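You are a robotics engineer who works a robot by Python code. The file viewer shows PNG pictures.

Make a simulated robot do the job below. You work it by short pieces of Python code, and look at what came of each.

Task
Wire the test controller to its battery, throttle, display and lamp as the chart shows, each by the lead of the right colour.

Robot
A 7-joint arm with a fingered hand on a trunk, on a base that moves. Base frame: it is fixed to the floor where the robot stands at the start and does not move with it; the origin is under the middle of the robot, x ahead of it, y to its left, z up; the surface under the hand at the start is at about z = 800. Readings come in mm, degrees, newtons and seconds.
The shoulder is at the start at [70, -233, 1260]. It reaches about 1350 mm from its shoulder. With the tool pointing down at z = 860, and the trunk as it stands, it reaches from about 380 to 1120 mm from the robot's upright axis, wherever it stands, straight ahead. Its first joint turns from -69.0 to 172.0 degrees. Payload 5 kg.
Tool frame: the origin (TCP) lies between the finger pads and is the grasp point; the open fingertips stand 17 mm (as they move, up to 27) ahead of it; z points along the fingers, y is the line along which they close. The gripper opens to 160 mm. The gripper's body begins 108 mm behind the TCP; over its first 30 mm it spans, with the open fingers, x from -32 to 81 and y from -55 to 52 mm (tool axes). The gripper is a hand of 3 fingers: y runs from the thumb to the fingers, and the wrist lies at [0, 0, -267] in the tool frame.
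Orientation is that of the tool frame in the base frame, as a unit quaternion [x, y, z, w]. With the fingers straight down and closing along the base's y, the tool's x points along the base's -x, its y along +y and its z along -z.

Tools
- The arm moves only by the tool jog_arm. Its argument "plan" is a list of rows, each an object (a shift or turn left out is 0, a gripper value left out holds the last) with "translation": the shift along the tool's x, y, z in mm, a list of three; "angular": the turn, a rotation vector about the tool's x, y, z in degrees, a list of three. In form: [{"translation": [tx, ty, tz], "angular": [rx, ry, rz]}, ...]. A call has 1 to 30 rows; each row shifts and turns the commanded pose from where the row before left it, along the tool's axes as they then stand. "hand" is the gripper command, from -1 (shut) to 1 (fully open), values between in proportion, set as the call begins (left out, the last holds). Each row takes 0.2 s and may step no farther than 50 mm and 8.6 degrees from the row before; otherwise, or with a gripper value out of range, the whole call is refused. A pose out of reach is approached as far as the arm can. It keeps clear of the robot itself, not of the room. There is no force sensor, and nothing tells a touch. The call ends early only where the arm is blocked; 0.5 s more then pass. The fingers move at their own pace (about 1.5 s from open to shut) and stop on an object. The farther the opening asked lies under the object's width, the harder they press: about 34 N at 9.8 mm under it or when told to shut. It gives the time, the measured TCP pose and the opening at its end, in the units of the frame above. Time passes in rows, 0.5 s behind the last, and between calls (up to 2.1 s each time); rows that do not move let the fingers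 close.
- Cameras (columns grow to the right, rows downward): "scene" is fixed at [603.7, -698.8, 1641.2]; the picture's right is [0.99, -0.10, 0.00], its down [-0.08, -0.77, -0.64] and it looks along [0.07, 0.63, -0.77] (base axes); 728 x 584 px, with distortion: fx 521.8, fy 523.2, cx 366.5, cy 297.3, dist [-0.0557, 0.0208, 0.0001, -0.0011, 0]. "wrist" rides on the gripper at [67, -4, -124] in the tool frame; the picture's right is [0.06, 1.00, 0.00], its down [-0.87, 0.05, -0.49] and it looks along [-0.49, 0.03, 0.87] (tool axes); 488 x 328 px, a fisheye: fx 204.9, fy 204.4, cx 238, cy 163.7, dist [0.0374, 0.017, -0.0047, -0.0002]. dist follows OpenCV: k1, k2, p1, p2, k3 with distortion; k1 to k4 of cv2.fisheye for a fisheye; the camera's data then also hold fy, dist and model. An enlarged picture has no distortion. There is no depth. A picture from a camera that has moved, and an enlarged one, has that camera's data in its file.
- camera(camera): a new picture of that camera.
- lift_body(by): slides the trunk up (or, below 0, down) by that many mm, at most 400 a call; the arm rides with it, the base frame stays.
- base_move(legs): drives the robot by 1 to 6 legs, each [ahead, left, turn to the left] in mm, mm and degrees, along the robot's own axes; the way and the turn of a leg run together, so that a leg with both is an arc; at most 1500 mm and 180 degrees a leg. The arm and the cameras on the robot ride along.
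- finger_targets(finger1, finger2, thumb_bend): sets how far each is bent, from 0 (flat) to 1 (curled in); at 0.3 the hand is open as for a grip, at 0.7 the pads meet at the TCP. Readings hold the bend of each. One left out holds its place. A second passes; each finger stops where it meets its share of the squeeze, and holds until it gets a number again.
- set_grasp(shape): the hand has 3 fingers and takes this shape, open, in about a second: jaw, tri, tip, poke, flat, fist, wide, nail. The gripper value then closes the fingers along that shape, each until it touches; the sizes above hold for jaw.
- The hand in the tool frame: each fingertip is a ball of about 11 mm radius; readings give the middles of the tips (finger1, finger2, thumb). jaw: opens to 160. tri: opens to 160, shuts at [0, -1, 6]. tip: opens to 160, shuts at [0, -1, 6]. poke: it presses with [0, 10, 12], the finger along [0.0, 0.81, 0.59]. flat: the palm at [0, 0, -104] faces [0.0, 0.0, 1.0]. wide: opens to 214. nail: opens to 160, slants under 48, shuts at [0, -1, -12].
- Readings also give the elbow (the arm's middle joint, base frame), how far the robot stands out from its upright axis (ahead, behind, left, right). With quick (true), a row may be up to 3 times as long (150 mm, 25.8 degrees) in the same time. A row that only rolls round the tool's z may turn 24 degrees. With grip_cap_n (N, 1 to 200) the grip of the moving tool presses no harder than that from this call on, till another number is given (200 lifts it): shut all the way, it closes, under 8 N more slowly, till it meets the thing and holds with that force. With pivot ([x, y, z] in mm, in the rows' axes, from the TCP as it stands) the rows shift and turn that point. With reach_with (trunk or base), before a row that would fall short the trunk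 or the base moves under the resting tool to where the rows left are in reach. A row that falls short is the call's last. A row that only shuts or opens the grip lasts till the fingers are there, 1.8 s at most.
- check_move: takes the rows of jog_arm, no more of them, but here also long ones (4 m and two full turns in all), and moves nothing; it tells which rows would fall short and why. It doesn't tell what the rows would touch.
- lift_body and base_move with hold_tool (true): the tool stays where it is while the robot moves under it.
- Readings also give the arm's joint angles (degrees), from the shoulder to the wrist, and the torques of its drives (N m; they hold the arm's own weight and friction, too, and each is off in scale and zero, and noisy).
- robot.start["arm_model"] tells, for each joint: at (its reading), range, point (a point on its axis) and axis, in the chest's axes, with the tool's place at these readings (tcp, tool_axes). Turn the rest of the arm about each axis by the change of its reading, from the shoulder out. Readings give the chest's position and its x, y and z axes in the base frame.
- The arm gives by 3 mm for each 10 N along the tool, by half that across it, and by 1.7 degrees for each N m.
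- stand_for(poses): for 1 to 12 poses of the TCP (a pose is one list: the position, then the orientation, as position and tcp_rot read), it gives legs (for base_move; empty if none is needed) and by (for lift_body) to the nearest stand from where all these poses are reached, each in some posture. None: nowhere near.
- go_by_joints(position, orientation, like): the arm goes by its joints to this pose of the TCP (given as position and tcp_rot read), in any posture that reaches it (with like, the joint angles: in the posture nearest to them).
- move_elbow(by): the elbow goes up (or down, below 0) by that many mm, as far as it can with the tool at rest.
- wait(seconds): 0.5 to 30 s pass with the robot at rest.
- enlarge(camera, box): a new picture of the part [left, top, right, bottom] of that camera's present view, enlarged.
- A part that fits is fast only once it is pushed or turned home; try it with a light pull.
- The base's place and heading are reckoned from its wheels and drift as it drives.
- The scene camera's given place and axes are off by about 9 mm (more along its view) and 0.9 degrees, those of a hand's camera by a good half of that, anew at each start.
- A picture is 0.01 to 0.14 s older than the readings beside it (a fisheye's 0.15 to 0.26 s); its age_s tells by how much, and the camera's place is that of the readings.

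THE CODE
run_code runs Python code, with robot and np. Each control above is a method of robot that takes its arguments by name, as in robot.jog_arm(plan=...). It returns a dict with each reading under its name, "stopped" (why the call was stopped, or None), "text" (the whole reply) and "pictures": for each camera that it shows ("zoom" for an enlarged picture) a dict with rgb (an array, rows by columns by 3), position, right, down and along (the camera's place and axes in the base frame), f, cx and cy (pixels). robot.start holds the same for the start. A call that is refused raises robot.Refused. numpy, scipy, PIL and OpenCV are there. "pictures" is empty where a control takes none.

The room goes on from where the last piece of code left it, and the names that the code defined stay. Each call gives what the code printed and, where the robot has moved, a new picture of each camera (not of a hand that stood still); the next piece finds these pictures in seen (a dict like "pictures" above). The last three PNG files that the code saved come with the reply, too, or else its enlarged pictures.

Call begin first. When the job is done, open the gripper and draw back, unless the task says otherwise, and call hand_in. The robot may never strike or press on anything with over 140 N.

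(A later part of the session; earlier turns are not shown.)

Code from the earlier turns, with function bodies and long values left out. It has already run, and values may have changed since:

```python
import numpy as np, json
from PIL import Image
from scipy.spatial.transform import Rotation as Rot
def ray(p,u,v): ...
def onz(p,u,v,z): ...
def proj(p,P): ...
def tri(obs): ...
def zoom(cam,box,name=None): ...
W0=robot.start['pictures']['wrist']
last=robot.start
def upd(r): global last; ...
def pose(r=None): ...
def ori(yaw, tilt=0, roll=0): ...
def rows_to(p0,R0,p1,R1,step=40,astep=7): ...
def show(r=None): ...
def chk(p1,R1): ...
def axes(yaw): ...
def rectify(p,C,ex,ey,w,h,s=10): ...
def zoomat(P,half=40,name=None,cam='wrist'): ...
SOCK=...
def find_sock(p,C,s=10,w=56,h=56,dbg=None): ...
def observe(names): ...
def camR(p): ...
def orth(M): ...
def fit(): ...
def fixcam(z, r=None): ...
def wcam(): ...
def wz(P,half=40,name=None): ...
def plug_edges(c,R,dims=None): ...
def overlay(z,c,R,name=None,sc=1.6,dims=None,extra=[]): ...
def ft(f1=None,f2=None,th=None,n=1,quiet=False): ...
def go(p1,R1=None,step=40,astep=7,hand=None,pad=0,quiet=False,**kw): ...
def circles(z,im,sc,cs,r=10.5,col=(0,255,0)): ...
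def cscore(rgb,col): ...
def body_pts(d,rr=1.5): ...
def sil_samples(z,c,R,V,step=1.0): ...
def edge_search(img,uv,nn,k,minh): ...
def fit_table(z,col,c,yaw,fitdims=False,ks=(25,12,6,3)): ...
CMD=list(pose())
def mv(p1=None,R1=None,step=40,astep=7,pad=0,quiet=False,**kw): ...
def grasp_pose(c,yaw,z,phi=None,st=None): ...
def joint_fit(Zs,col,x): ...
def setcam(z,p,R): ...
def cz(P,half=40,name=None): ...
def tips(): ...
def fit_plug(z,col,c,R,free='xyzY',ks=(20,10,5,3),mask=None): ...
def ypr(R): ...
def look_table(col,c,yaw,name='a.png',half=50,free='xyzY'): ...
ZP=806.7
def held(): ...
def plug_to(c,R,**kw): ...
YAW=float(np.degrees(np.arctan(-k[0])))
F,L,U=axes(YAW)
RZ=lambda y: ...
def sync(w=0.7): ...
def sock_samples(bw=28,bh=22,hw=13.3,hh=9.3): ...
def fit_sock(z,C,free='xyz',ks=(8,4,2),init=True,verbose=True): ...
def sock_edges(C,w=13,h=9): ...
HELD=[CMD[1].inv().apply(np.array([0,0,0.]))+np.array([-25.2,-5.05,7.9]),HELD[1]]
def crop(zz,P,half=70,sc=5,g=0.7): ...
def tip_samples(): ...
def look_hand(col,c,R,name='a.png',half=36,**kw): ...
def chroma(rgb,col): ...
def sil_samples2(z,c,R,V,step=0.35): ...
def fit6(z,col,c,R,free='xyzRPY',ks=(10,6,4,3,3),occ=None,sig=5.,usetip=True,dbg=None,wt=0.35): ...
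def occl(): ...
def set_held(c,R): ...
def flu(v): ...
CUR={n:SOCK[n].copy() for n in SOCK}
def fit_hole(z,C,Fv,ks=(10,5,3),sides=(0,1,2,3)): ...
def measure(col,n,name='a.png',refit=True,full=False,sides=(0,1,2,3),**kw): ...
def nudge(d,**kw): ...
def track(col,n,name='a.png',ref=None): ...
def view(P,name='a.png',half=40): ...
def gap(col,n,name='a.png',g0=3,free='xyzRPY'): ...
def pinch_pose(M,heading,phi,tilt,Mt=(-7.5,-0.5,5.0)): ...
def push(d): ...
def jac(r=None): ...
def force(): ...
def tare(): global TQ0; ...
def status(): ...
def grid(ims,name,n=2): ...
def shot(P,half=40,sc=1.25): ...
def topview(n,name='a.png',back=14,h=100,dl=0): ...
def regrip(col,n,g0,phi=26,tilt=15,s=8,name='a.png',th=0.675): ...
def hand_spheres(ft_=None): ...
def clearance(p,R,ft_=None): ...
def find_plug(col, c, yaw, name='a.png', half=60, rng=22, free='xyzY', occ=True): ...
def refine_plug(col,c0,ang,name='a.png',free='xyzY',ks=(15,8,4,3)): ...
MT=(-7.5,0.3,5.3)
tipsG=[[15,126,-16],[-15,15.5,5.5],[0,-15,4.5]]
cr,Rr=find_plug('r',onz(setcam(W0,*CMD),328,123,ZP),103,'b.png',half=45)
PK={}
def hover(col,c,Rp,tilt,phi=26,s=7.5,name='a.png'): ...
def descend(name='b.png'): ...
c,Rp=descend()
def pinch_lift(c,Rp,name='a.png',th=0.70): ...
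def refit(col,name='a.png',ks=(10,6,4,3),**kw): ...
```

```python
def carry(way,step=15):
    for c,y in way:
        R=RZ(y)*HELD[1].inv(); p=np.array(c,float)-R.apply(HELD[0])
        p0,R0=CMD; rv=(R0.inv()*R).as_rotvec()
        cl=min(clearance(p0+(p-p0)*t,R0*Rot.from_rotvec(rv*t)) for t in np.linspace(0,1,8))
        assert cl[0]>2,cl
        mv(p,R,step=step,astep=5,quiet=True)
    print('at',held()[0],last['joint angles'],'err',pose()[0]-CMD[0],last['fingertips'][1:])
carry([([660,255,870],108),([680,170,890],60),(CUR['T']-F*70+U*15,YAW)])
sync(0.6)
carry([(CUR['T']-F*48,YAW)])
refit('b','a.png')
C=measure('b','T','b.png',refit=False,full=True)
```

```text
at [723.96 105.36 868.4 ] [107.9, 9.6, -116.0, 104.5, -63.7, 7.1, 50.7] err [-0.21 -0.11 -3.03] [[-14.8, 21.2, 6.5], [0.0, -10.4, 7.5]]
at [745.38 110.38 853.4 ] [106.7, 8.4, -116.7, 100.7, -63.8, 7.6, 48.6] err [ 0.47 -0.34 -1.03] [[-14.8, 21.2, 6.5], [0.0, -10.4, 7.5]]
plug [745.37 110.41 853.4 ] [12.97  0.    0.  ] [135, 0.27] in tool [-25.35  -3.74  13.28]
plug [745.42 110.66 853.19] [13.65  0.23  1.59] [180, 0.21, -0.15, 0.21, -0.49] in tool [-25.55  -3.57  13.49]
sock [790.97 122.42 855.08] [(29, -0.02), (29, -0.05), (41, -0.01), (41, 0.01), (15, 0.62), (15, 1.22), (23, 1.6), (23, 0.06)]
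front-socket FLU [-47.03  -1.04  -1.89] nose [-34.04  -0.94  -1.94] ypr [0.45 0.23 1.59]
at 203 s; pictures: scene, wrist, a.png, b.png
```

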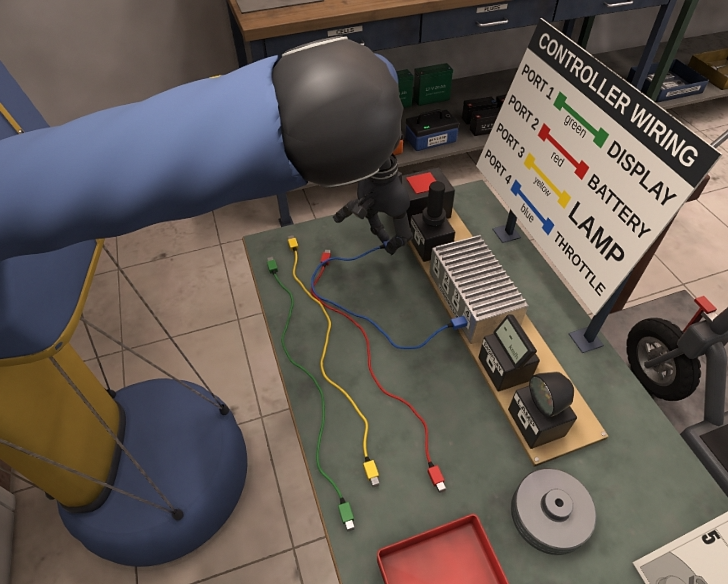

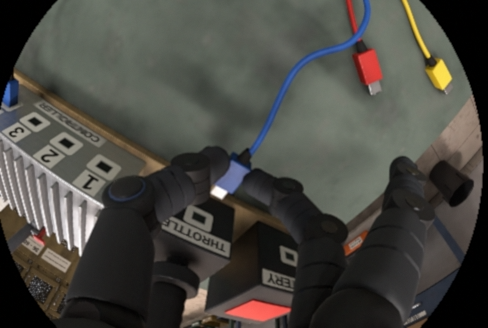

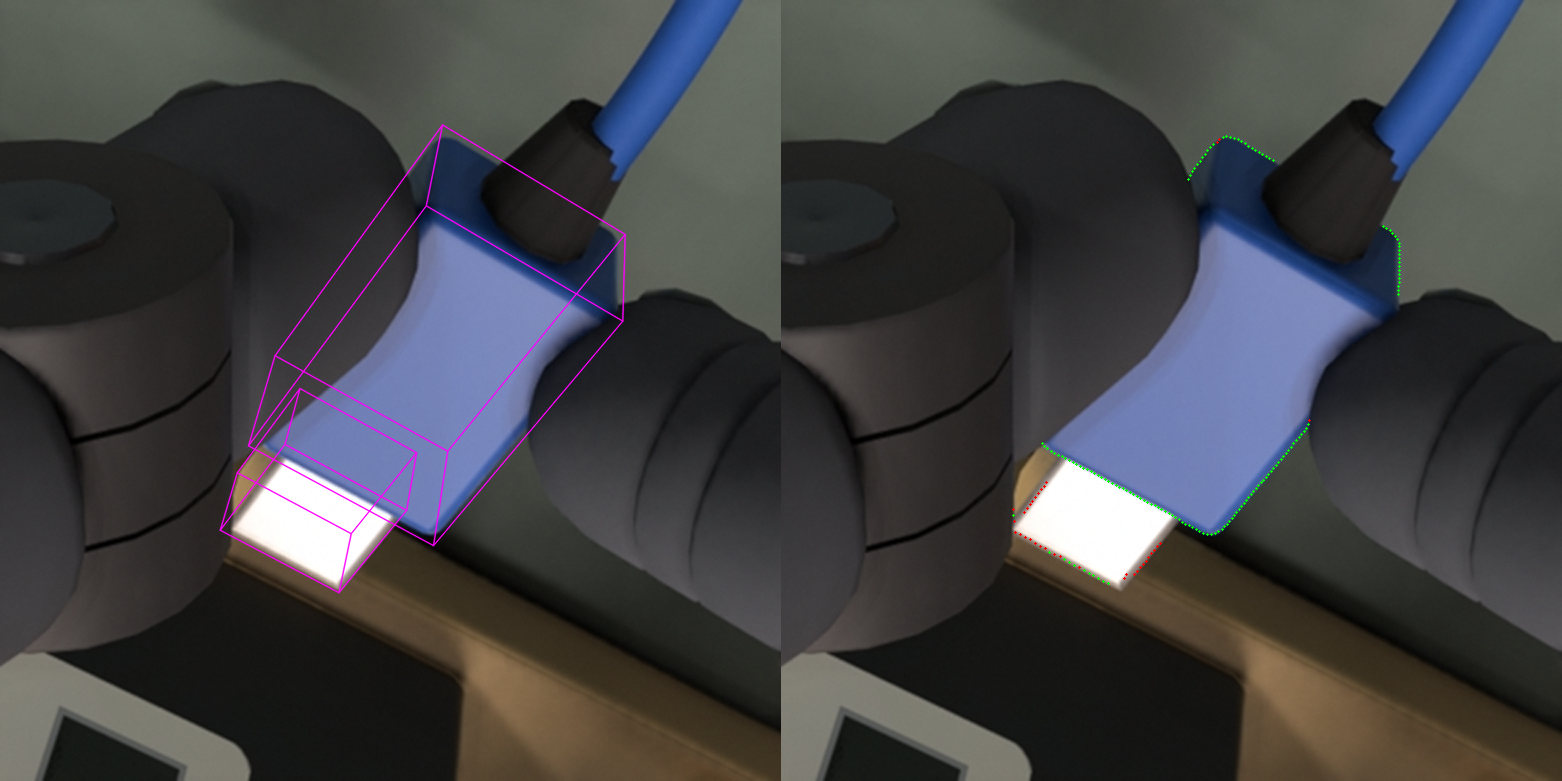

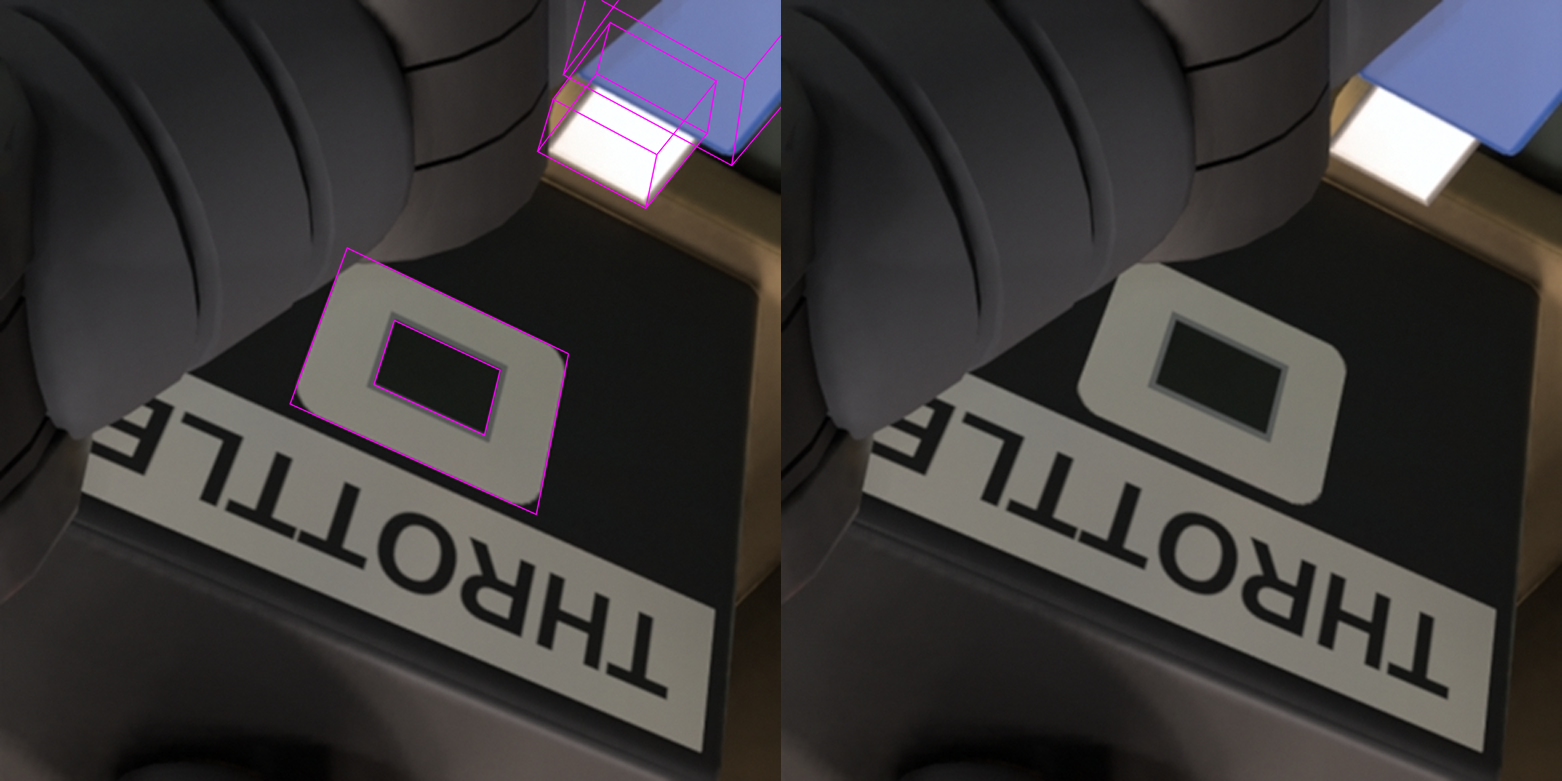

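```python
def align(col,n,g,name='a.png',sides=(0,2,3),dz=0):
    plug_to(CUR[n]-F*g+U*dz,RZ(YAW),step=5,quiet=True)
    C=measure(col,n,name,refit=False,sides=sides); print('   pose err',flu(pose()[0]-CMD[0]),'clear',clearance(*CMD))
    return C
align('b','T',20,'a.png')
align('b','T',16.5,'b.png',sides=(0,2))
tare()
```

```text
hole [791.5  120.17 856.48] [(15, -0.0), None, (18, 0.43), (12, 0.93)]
front-socket FLU [-20.     2.31  -1.4 ] nose [-7.    2.31 -1.4 ] ypr [ 0.  0. -0.]
   pose err [-0.06 -0.82 -1.47] clear (20.5, 1, 2)
hole [791.77 119.01 858.59] [(15, 0.01), None, (19, 0.0), None]
front-socket FLU [-16.5    1.19  -2.11] nose [-3.5   1.19 -2.11] ypr [ 0.  0. -0.]
   pose err [ 1.09 -1.04 -0.36] clear (17.0, 1, 2)
at 205 s; pictures: scene, wrist, a.png, b.png
```

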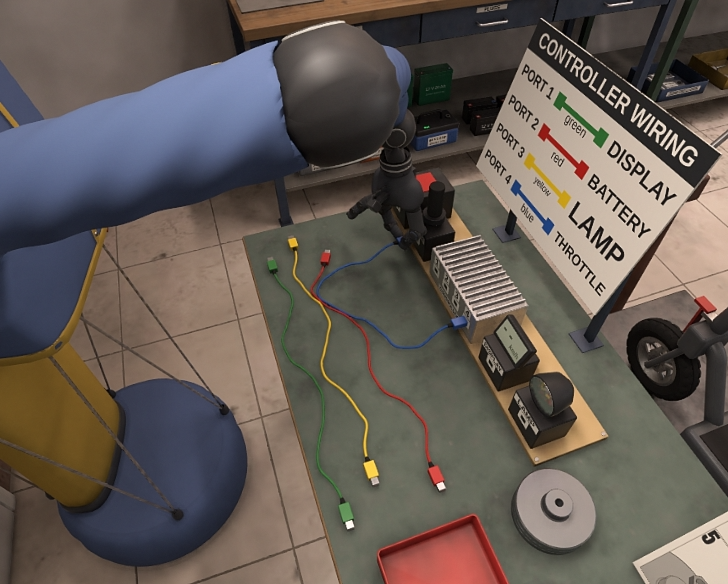

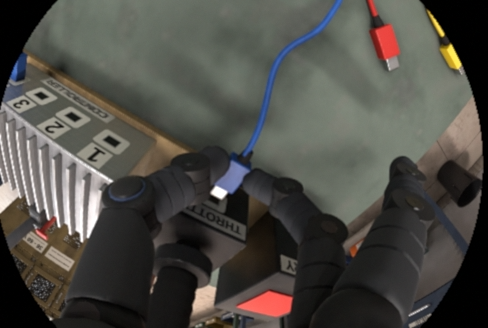

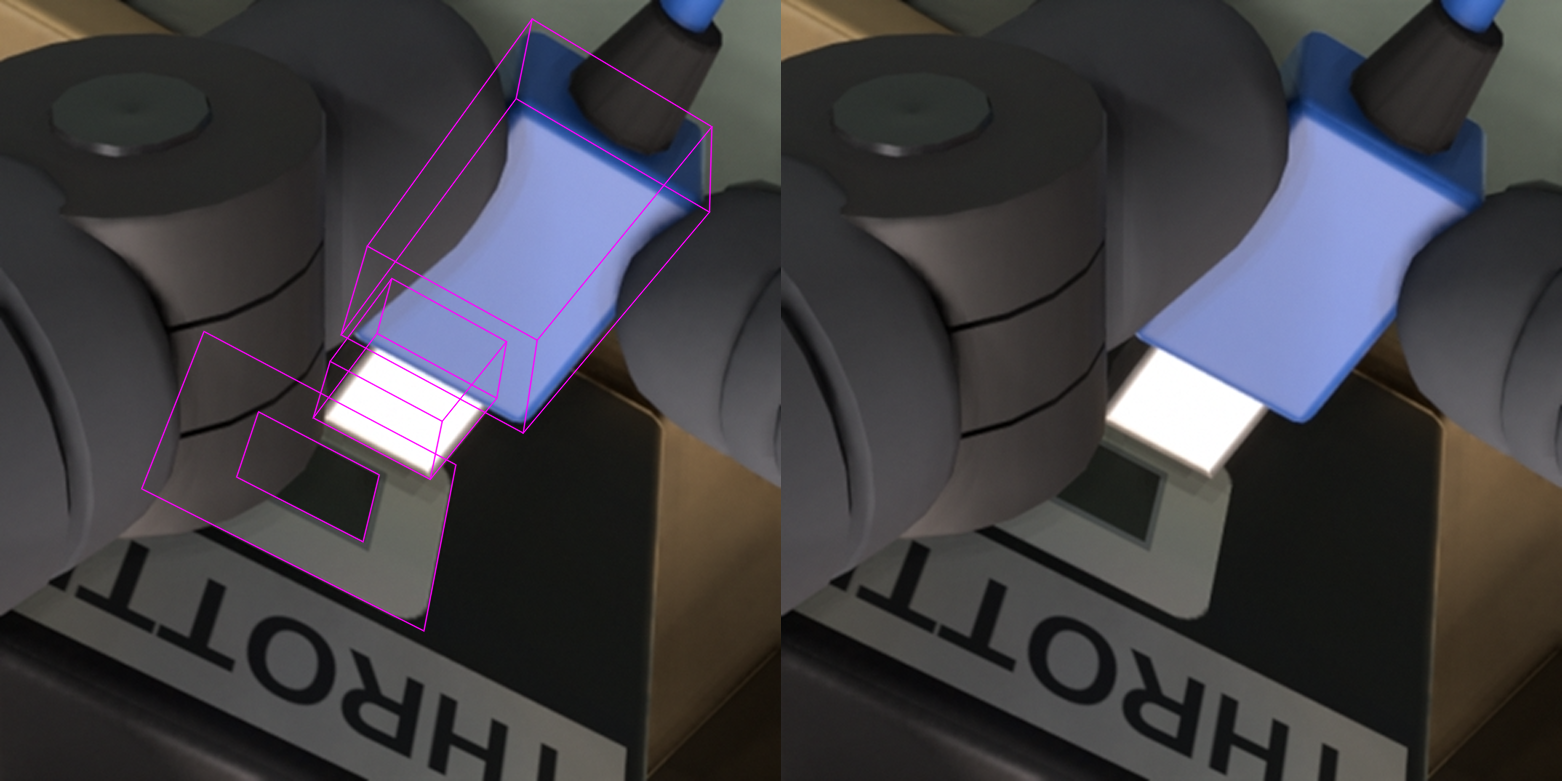

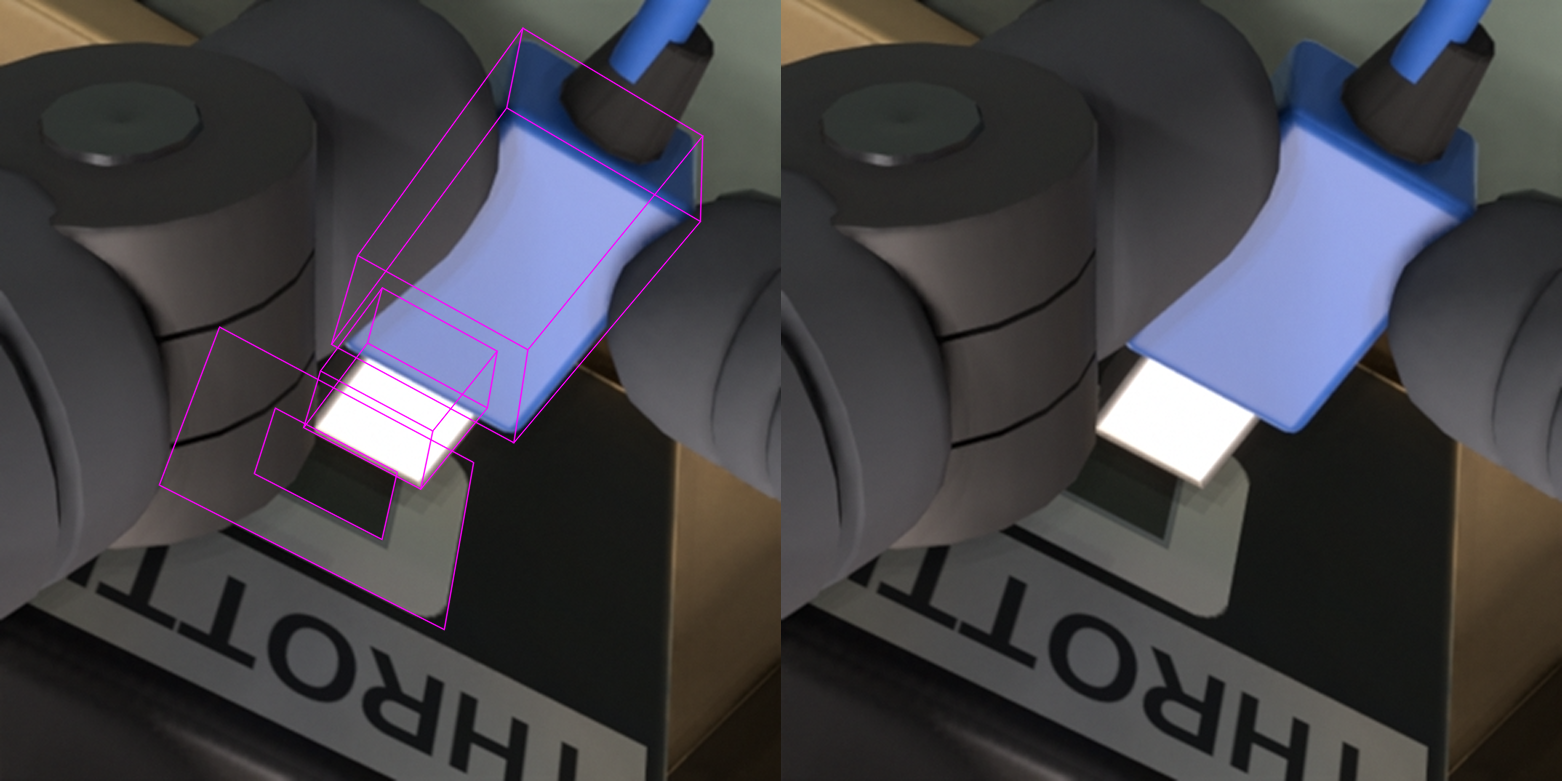

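```python
_mv=mv
def mv(p1=None,R1=None,step=40,astep=7,pad=3,quiet=False,**kw): return _mv(p1,R1,step,astep,pad,quiet,**kw)
def push(d):
    p0,R0=CMD; p1=p0+F*d[0]+L*d[1]+U*d[2]
    r=upd(robot.jog_arm(plan=rows_to(p0,R0,p1,R0,step=3)+[{}]*2)); CMD[0]=p1
    if r['stopped']: print(r['text'][:500])
    status(); return r
upd(robot.wait(seconds=1))
C=measure('b','T','a.png',refit=False,sides=(0,2)); print(flu(pose()[0]-CMD[0]))
plug_to(CUR['T']-F*42,RZ(YAW),step=8)
C=measure('b','T','b.png',refit=False,full=True)
align('b','T',20,None)
align('b','T',16.5,'c.png',sides=(0,2))
tare()
```

```text
hole [791.3  121.05 858.12] [(12, 0.08), None, (2, 2.06), None]
front-socket FLU [-16.5   -0.9   -1.64] nose [-3.5  -0.9  -1.64] ypr [ 0.  0. -0.]
[ 0.82 -0.87 -0.46]
cmd [728.07  97.22 870.21] err [0.73 0.78 0.89] [-0.29  0.   -0.31] q [107.2, 7.2, -116.9, 99.7, -64.9, 8.0, 49.1]
sock [791.27 120.72 853.96] [(29, 0.0), (8, 0.08), (41, -0.02), (22, -0.01), (15, 0.74), (14, 1.07), (23, 1.58), (22, -0.0)]
front-socket FLU [-41.9    0.31   4.16] nose [-28.9    0.31   4.16] ypr [ 0.  0. -0.]
hole [791.36 120.32 855.07] [(15, 0.0), None, (21, 0.44), (16, 0.79)]
front-socket FLU [-20.     0.41  -1.11] nose [-7.    0.41 -1.11] ypr [ 0.  0. -0.]
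   pose err [-1.61 -0.05 -0.64] clear (20.6, 1, 2)
hole [791.17 121.13 854.79] [(13, -0.03), None, (21, -0.0), None]
front-socket FLU [-16.5   -0.83   0.27] nose [-3.5  -0.83  0.27] ypr [ 0.  0. -0.]
   pose err [ 0.78 -1.22 -0.96] clear (17.1, 1, 2)
at 210 s; pictures: scene, wrist, a.png, b.png, c.png
```

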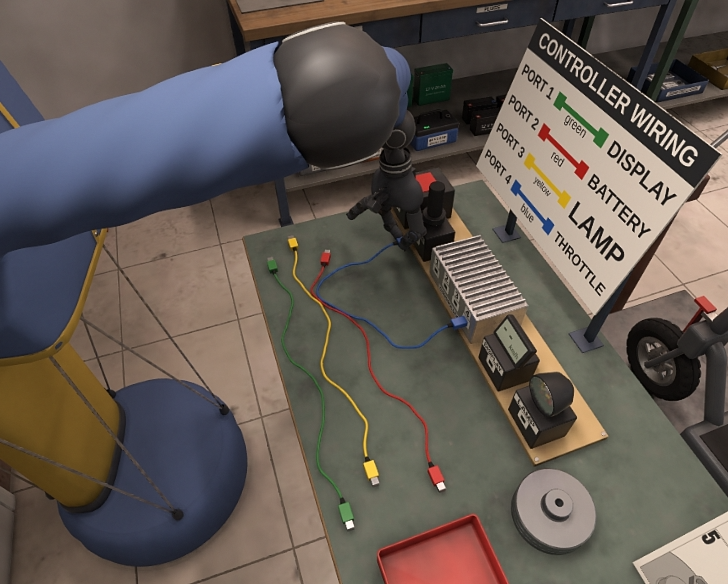

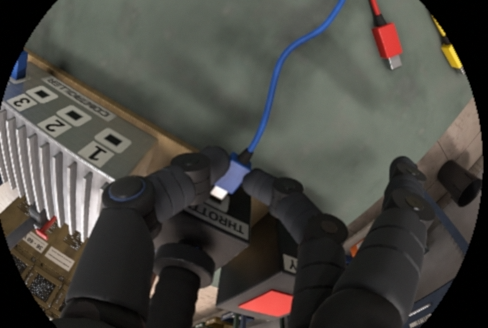

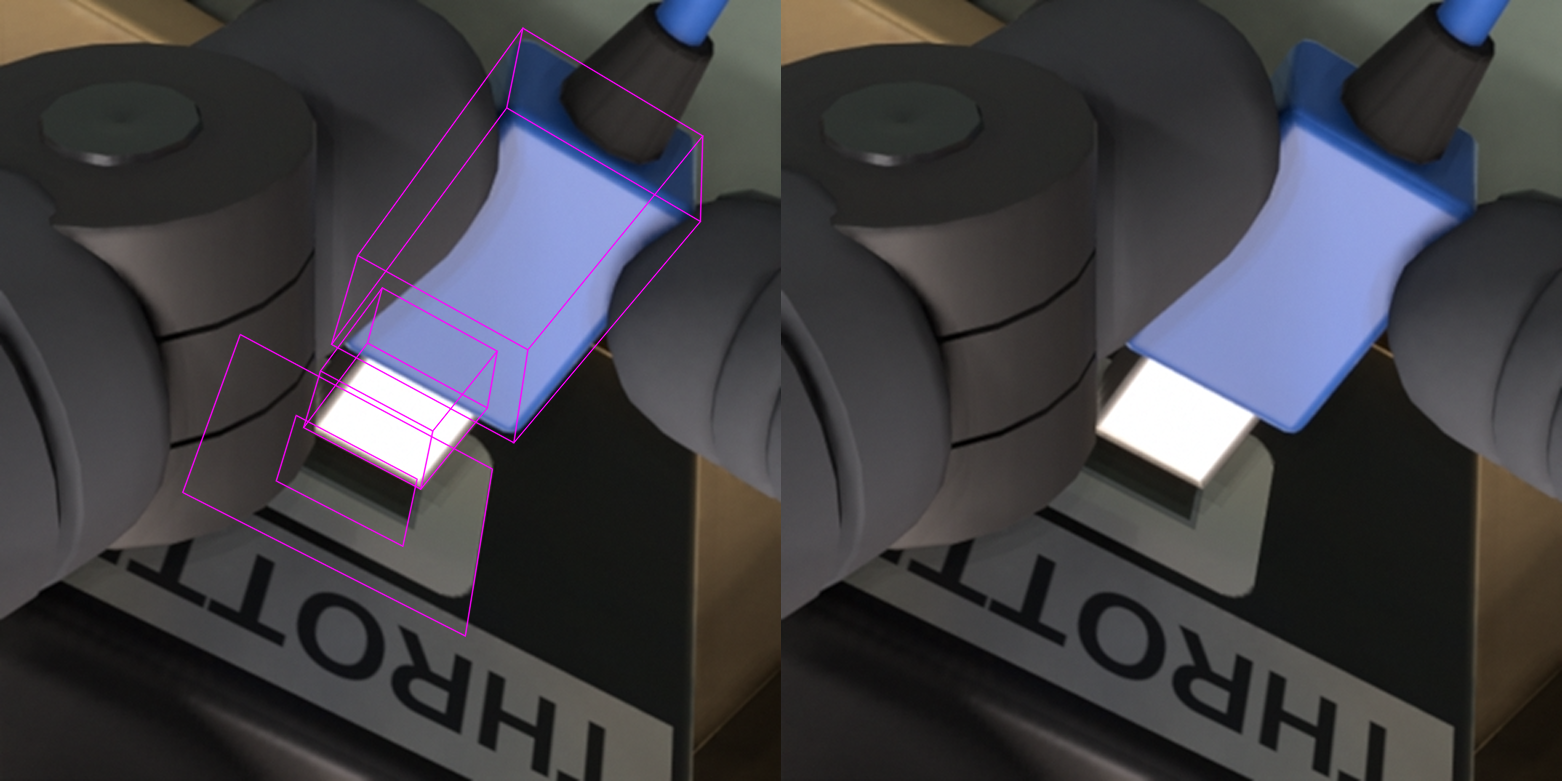

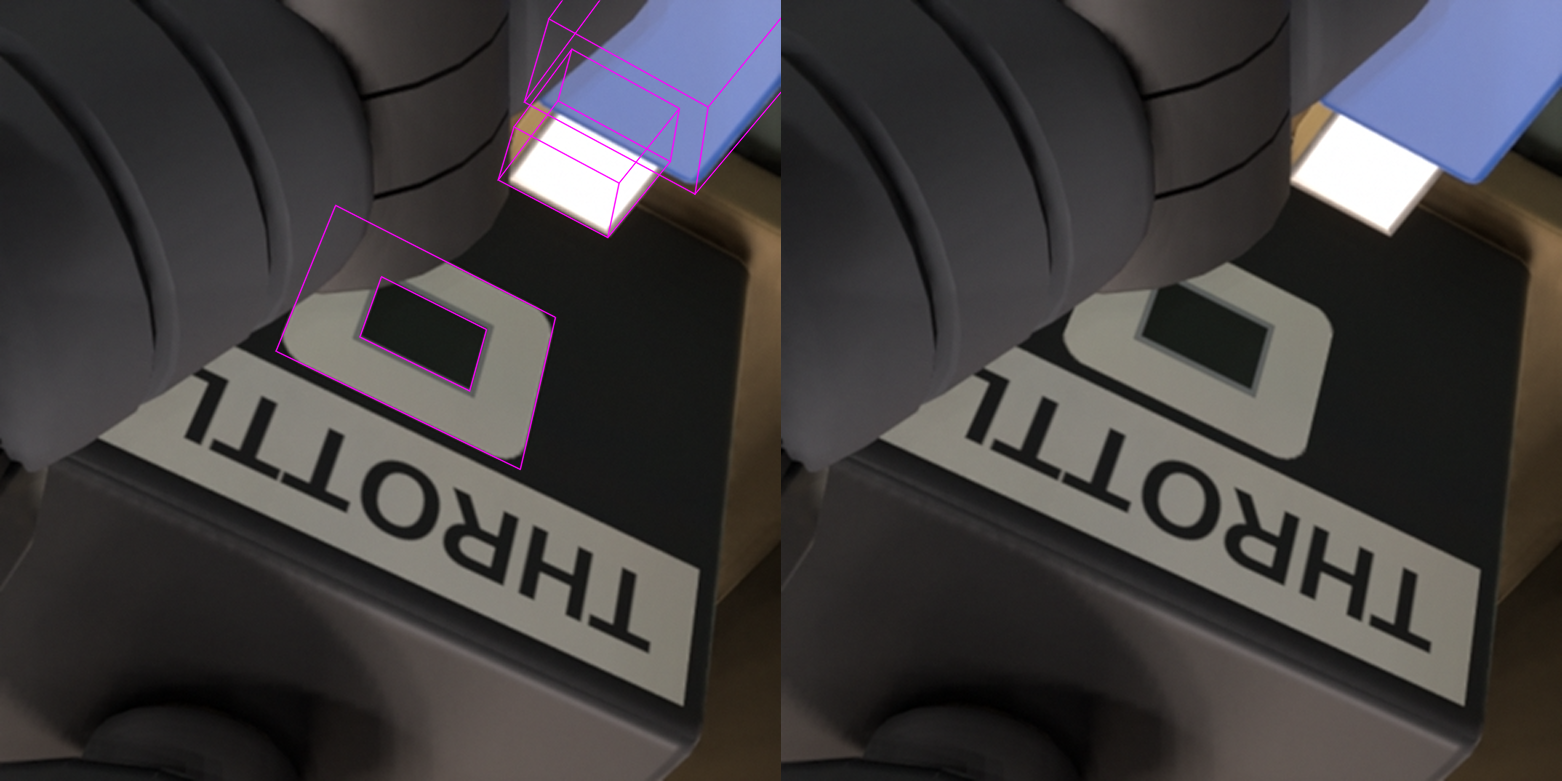

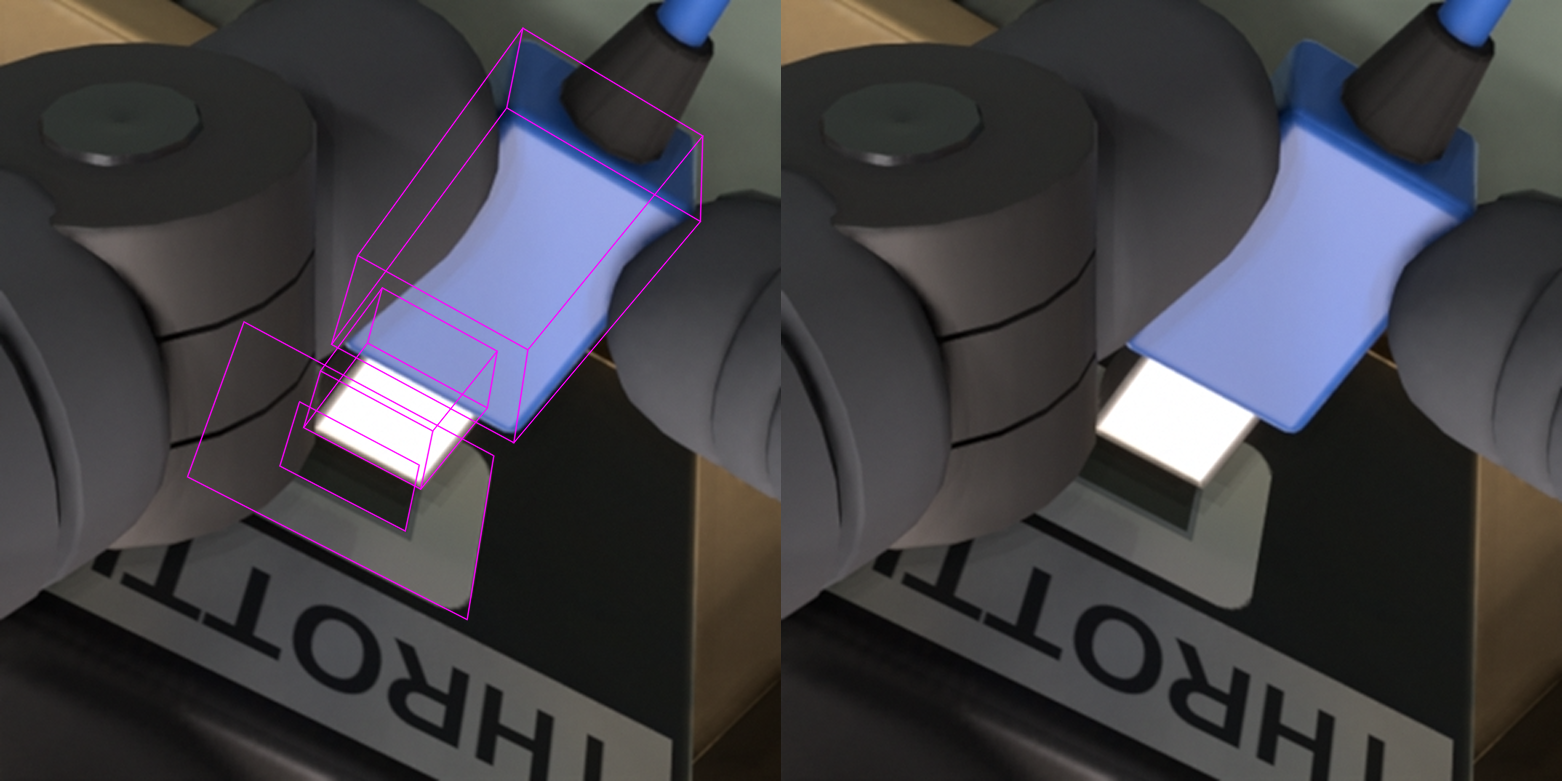

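```python
def cgap(n): return -flu(held()[0]-CUR[n])[0]
def insert(n,fmax=17,gmin=-9,first=(0,0),name='a.png',step=3,nmax=10):
    ims=[]; d=[step,first[0],first[1]]
    for i in range(nmax):
        push(d); fo=force(); print('cmd gap',round(cgap(n),1))
        ims.append(shot(CUR[n]-F*6,sc=1.0))
        if last['stopped'] or fo[0]>fmax or cgap(n)<gmin or (cgap(n)>7 and fo[0]>7): break
        d=[step,0 if abs(fo[1])<2 else -0.25*fo[1],0 if abs(fo[2])<3 else -0.2*fo[2]]
    grid(ims[-9:],name,3)
insert('T',first=(0.6,0))
```

```text
err FLU [ 0.33 -0.57  0.24] force FLU [ 0.1  0.  -0.9] tips [[-14.8, 21.2, 6.5], [0.0, -10.4, 7.5]]
cmd gap 13.5
   err FLU [-0.42 -0.18 -0.16] force FLU [ 0.7  0.4 -0.7] tips [[-14.8, 21.2, 6.5], [0.0, -10.4, 7.5]]
cmd gap 10.5
   err FLU [-1.44 -0.95 -1.16] force FLU [0.1 0.  0.7] tips [[-15.3, 7.0, 1.8], [0.2, -14.9, 1.3]]
cmd gap 7.5
   err FLU [ 0.68 -1.02  0.84] force FLU [0.2 0.6 1. ] tips [[-15.2, 4.6, 1.6], [0.2, -11.4, 5.1]]
cmd gap 4.5
   err FLU [ 1.71 -1.35  0.34] force FLU [ 0.4  0.  -0.2] tips [[-15.2, 4.6, 1.6], [0.2, -11.4, 5.1]]
cmd gap 1.5
   err FLU [ 1.07 -0.47  0.54] force FLU [ 0.1 -0.   0.2] tips [[-15.2, 4.6, 1.6], [0.2, -11.4, 5.1]]
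cmd gap -1.5
   err FLU [ 0.32 -1.4   2.04] force FLU [ 2.  -0.3  0.1] tips [[-15.2, 4.6, 1.6], [-0.2, -8.7, 1.6]]
cmd gap -4.5
   err FLU [-1.54 -0.03  1.04] force FLU [10.4 -1.3 -5.4] tips [[-15.2, 4.6, 1.6], [-0.6, -10.2, -0.5]]
cmd gap -7.5
   err FLU [-4.57  0.29  3.37] force FLU [16.9 -0.4 -8.6] tips [[-15.2, 3.0, 1.0], [-0.3, -11.7, -0.2]]
cmd gap -10.5
at 218 s; pictures: scene, wrist, a.png
```

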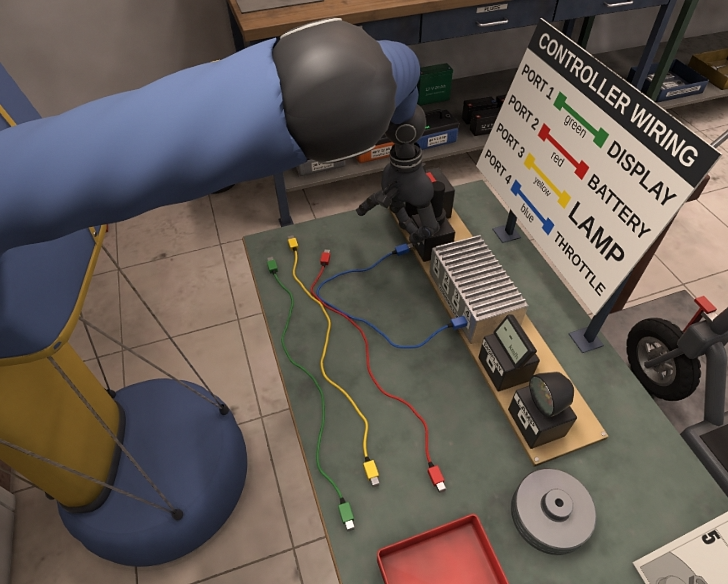

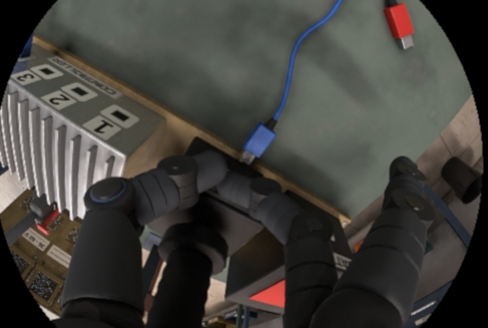

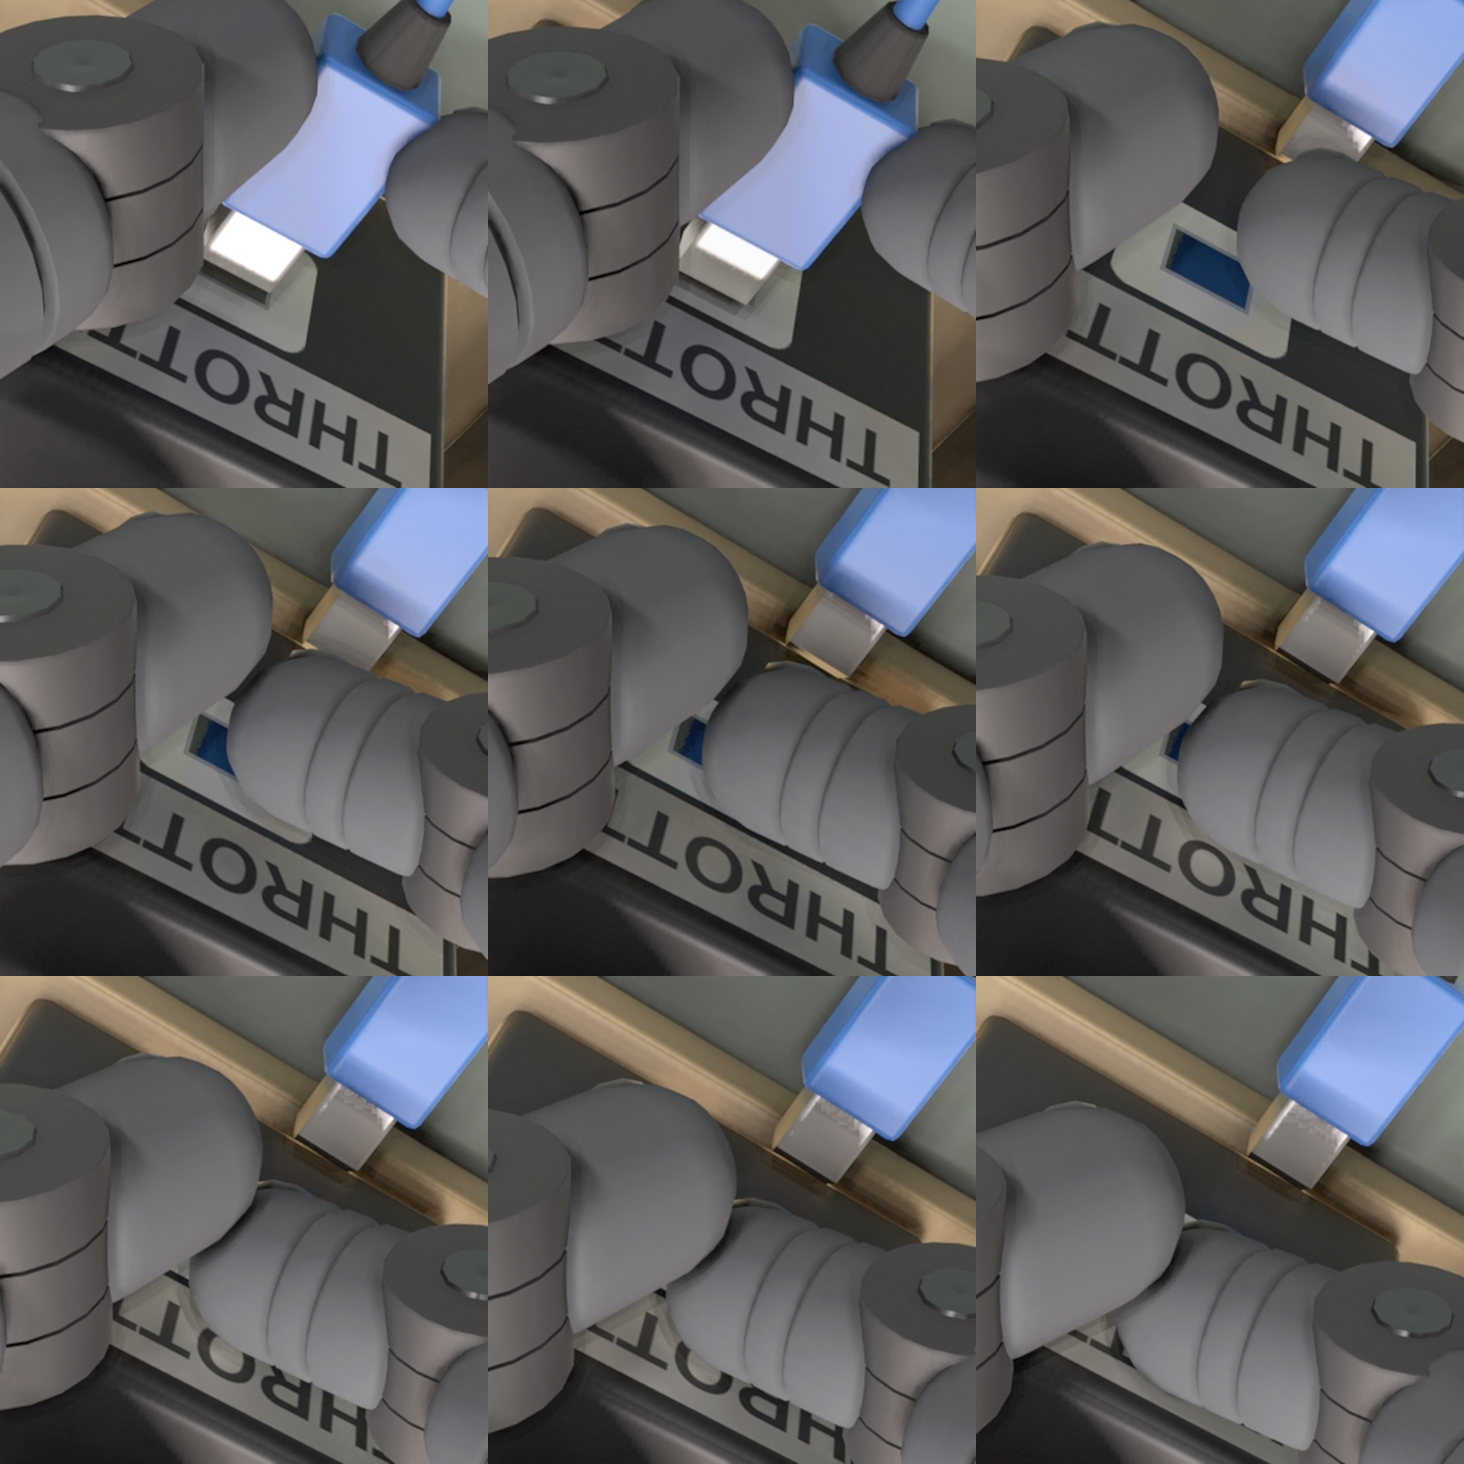

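```python
push([-15,0,0])
mv(CMD[0]-F*25+U*15,step=10); sync()
ft(0.0,0.62,0.62,n=2)
P0=CUR['T']-F*35; P0[2]=ZP
mv(*pinch_pose(P0-F*10+U*60,YAW,10,5,MT))
z=cz(P0,60,'a.png')
zoomat(P0,35,'b.png',cam='scene')
```

```text
err FLU [-0.34 -1.4   0.97] force FLU [-0.3 -0.3 -1.1] tips [[-15.4, -3.3, -0.4], [0.1, -11.7, 1.8]]
cmd [740.17  99.93 883.23] err [2.23 0.37 0.57] [-0.3   0.01 -0.2 ] q [108.3, 6.9, -116.8, 98.2, -65.2, 9.8, 48.0]
(0.0, 0.62, 0.62) [0.0, 0.62, 0.62] [[15.0, 126.0, -16.0], [-15.6, 25.9, 5.8], [-0.1, -27.0, 4.2]] 140.5
cmd [740.16 107.52 871.34] err [ 0.14 -0.82  0.36] [0.05 0.2  0.01] q [105.3, 8.8, -114.2, 98.6, -65.2, 6.9, 66.0]
at 225 s; pictures: scene, wrist, a.png, b.png
```

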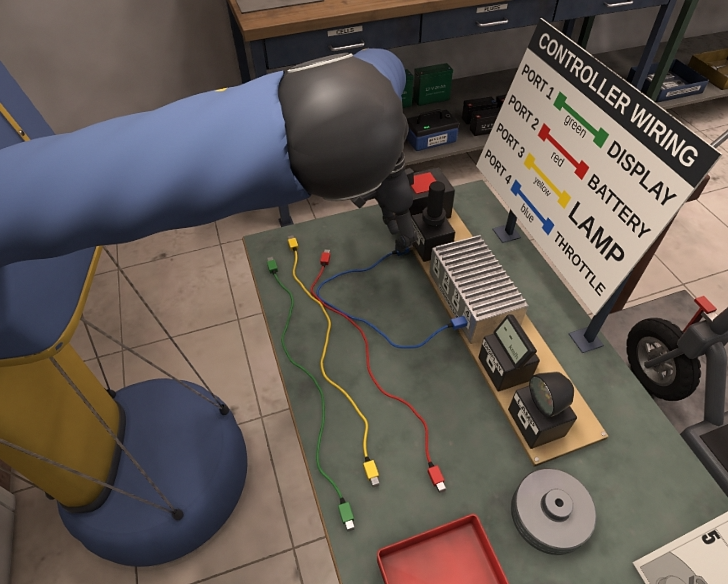

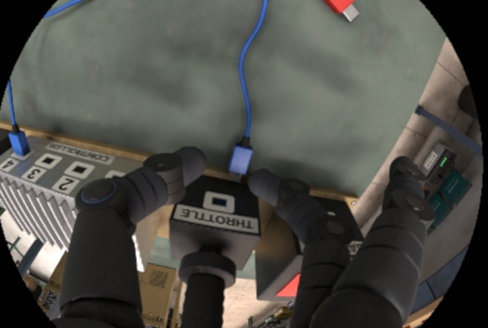

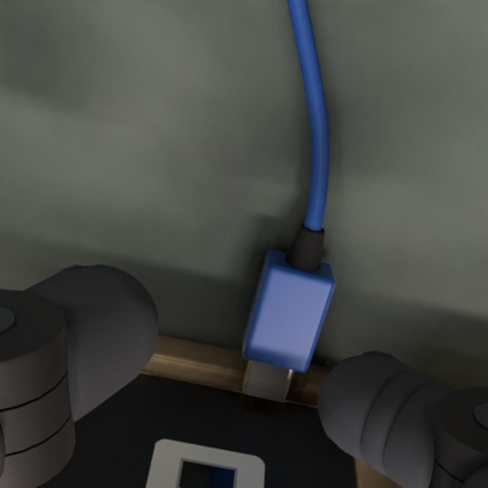

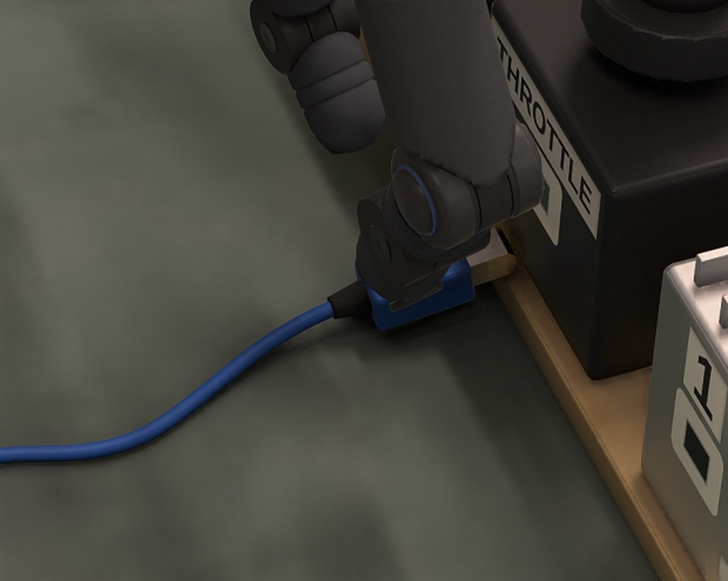

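```python
g=onz(z,277,362,820); print(g,flu(g))
R0=RZ(YAW-2)*Rot.from_euler('y',-13,degrees=True); c0=g-R0.apply([0,0,6])
z=cz(c0+R0.apply([-10,0,0]),40)
cc,RR,q=fit6(z,'b',c0,R0,free='xyY',ks=(30,15,8,4),usetip=False,occ=occl())
cc,RR,q=fit6(z,'b',cc,RR,ks=(8,5,4,3),sig=10,usetip=False,occ=occl()); print(cc,flu(cc),ypr(RR),q,'rear bottom',cc+RR.apply([-28,0,-6.5]),'nose',cc+RR.apply([10,0,-4]))
Image.fromarray(overlay(z,cc,RR)).save('a.png')
for s in (8,10,12):
  for t in (10,13,15):
    M=cc+RR.apply([s-28,0,0]); M[2]=813
    p,R=pinch_pose(M,ypr(RR)[0],24,t,MT); print(s,t,clearance(p,R),p+R.apply([15,126,-16]))
```

```text
[775.76 131.5  820.  ] [785.29 -49.1  820.  ]
[776.85 130.9  816.8 ] [786.22 -49.93 816.8 ] [ 11.24 -11.31  -0.56] [246, 0.13] rear bottom [751.18 125.73 804.93] nose [787.24 132.92 814.84]
8 10 (7.5, 4, 2) [664.15 216.25 821.53]
8 13 (8.6, 0, 9) [663.81 216.18 817.63]
8 15 (8.7, 0, 9) [663.7  216.16 815.02]
10 10 (6.0, 4, 2) [666.07 216.63 821.53]
10 13 (6.6, 0, 9) [665.73 216.56 817.63]
10 15 (6.7, 0, 9) [665.62 216.54 815.02]
12 10 (4.5, 4, 2) [668.   217.01 821.53]
12 13 (4.7, 0, 9) [667.66 216.94 817.63]
12 15 (4.8, 0, 9) [667.54 216.92 815.02]
at 225 s; pictures: a.png
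```

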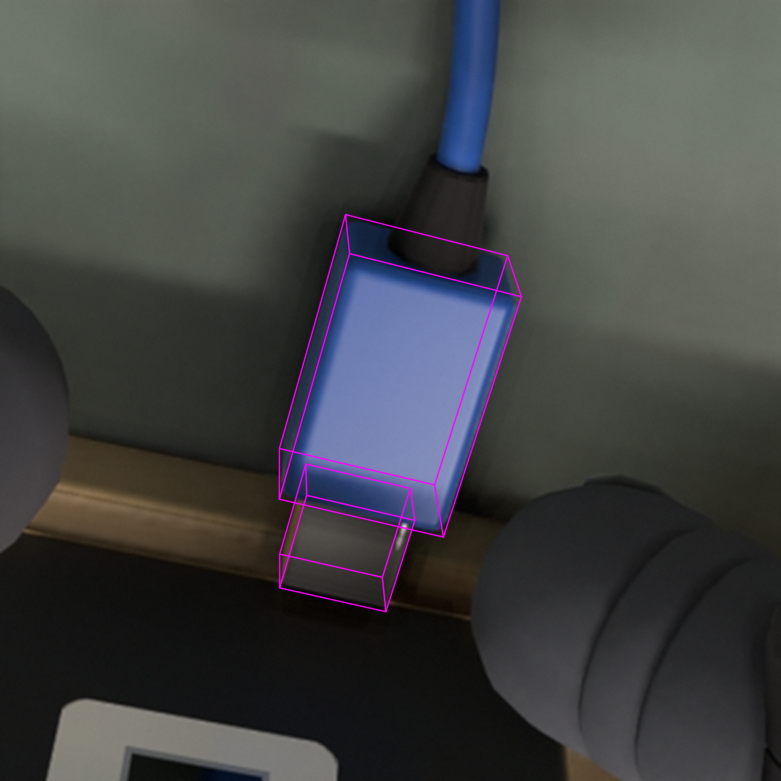

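```python
def refit_lying(col,cc,RR,name='a.png'):
    z=cz(cc+RR.apply([-10,0,0]),42)
    cc,RR,q=fit6(z,col,cc,RR,free='xyY',ks=(20,10,5,4),usetip=False,occ=occl())
    cc,RR,q=fit6(z,col,cc,RR,ks=(5,4,3),sig=3,usetip=False,occ=occl()); print('plug',cc,ypr(RR),q)
    if name:
        im=overlay(z,cc,RR,sc=1.6); circles(z,im,1.6,tips()); Image.fromarray(im).save(name)
    return cc,RR
def at_plug(cc,RR,h,s,phi,tilt,**kw):
    M=cc+RR.apply([s-28,0,4]); M[2]=h
    p,R=pinch_pose(M,ypr(RR)[0],phi,tilt,MT); cl=clearance(p,R); assert cl[0]>2,cl
    mv(p,R,quiet=True,**kw)
def lower(col,cc,RR,s,phi,tilt,hs=(850,826,819)):
    for h in hs:
        at_plug(cc,RR,h,s,phi,tilt,step=10,astep=5); cc,RR=refit_lying(col,cc,RR)
    tare()
    for h in (816,814.8,813.6,812.5,811.5,810.5):
        at_plug(cc,RR,h,s,phi,tilt); fo=force()
        print(h,CMD[0][2].round(1),last['position'][2],fo.round(1),last['fingertips'])
        if fo[2]<-3: break
    return refit_lying(col,cc,RR,'b.png')
cc,RR=lower('b',cc,RR,10,24,13.5)
```

```text
plug [777.86 130.62 816.63] [ 10.88 -10.97  -0.53] [249, 0.16]
plug [778.7  130.87 816.73] [11.29 -9.44 -0.42] [243, 0.19]
plug [778.34 130.6  816.69] [11.22 -8.98 -0.24] [241, 0.16]
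816 819.6 820.2 [-0.3 -0.2  1.7] [[15.0, 126.0, -16.0], [-15.6, 25.9, 5.8], [-0.1, -27.0, 4.2]]
814.8 818.4 818.4 [ 0.4 -0.4  0.4] [[15.0, 126.0, -16.0], [-15.6, 25.9, 5.8], [-0.1, -27.0, 4.2]]
813.6 817.2 818.8 [-0.8 -1.1 -2.6] [[15.0, 126.0, -16.0], [-15.2, 26.1, 7.5], [-0.1, -27.0, 4.2]]
812.5 816.1 819.4 [ 1.6 -0.9 -7. ] [[15.0, 126.0, -16.0], [-15.2, 26.1, 7.5], [-0.1, -27.0, 4.2]]
plug [777.85 129.43 813.78] [11.26 -8.72 -0.46] [241, 0.16]
at 232 s; pictures: scene, wrist, a.png, b.png
```

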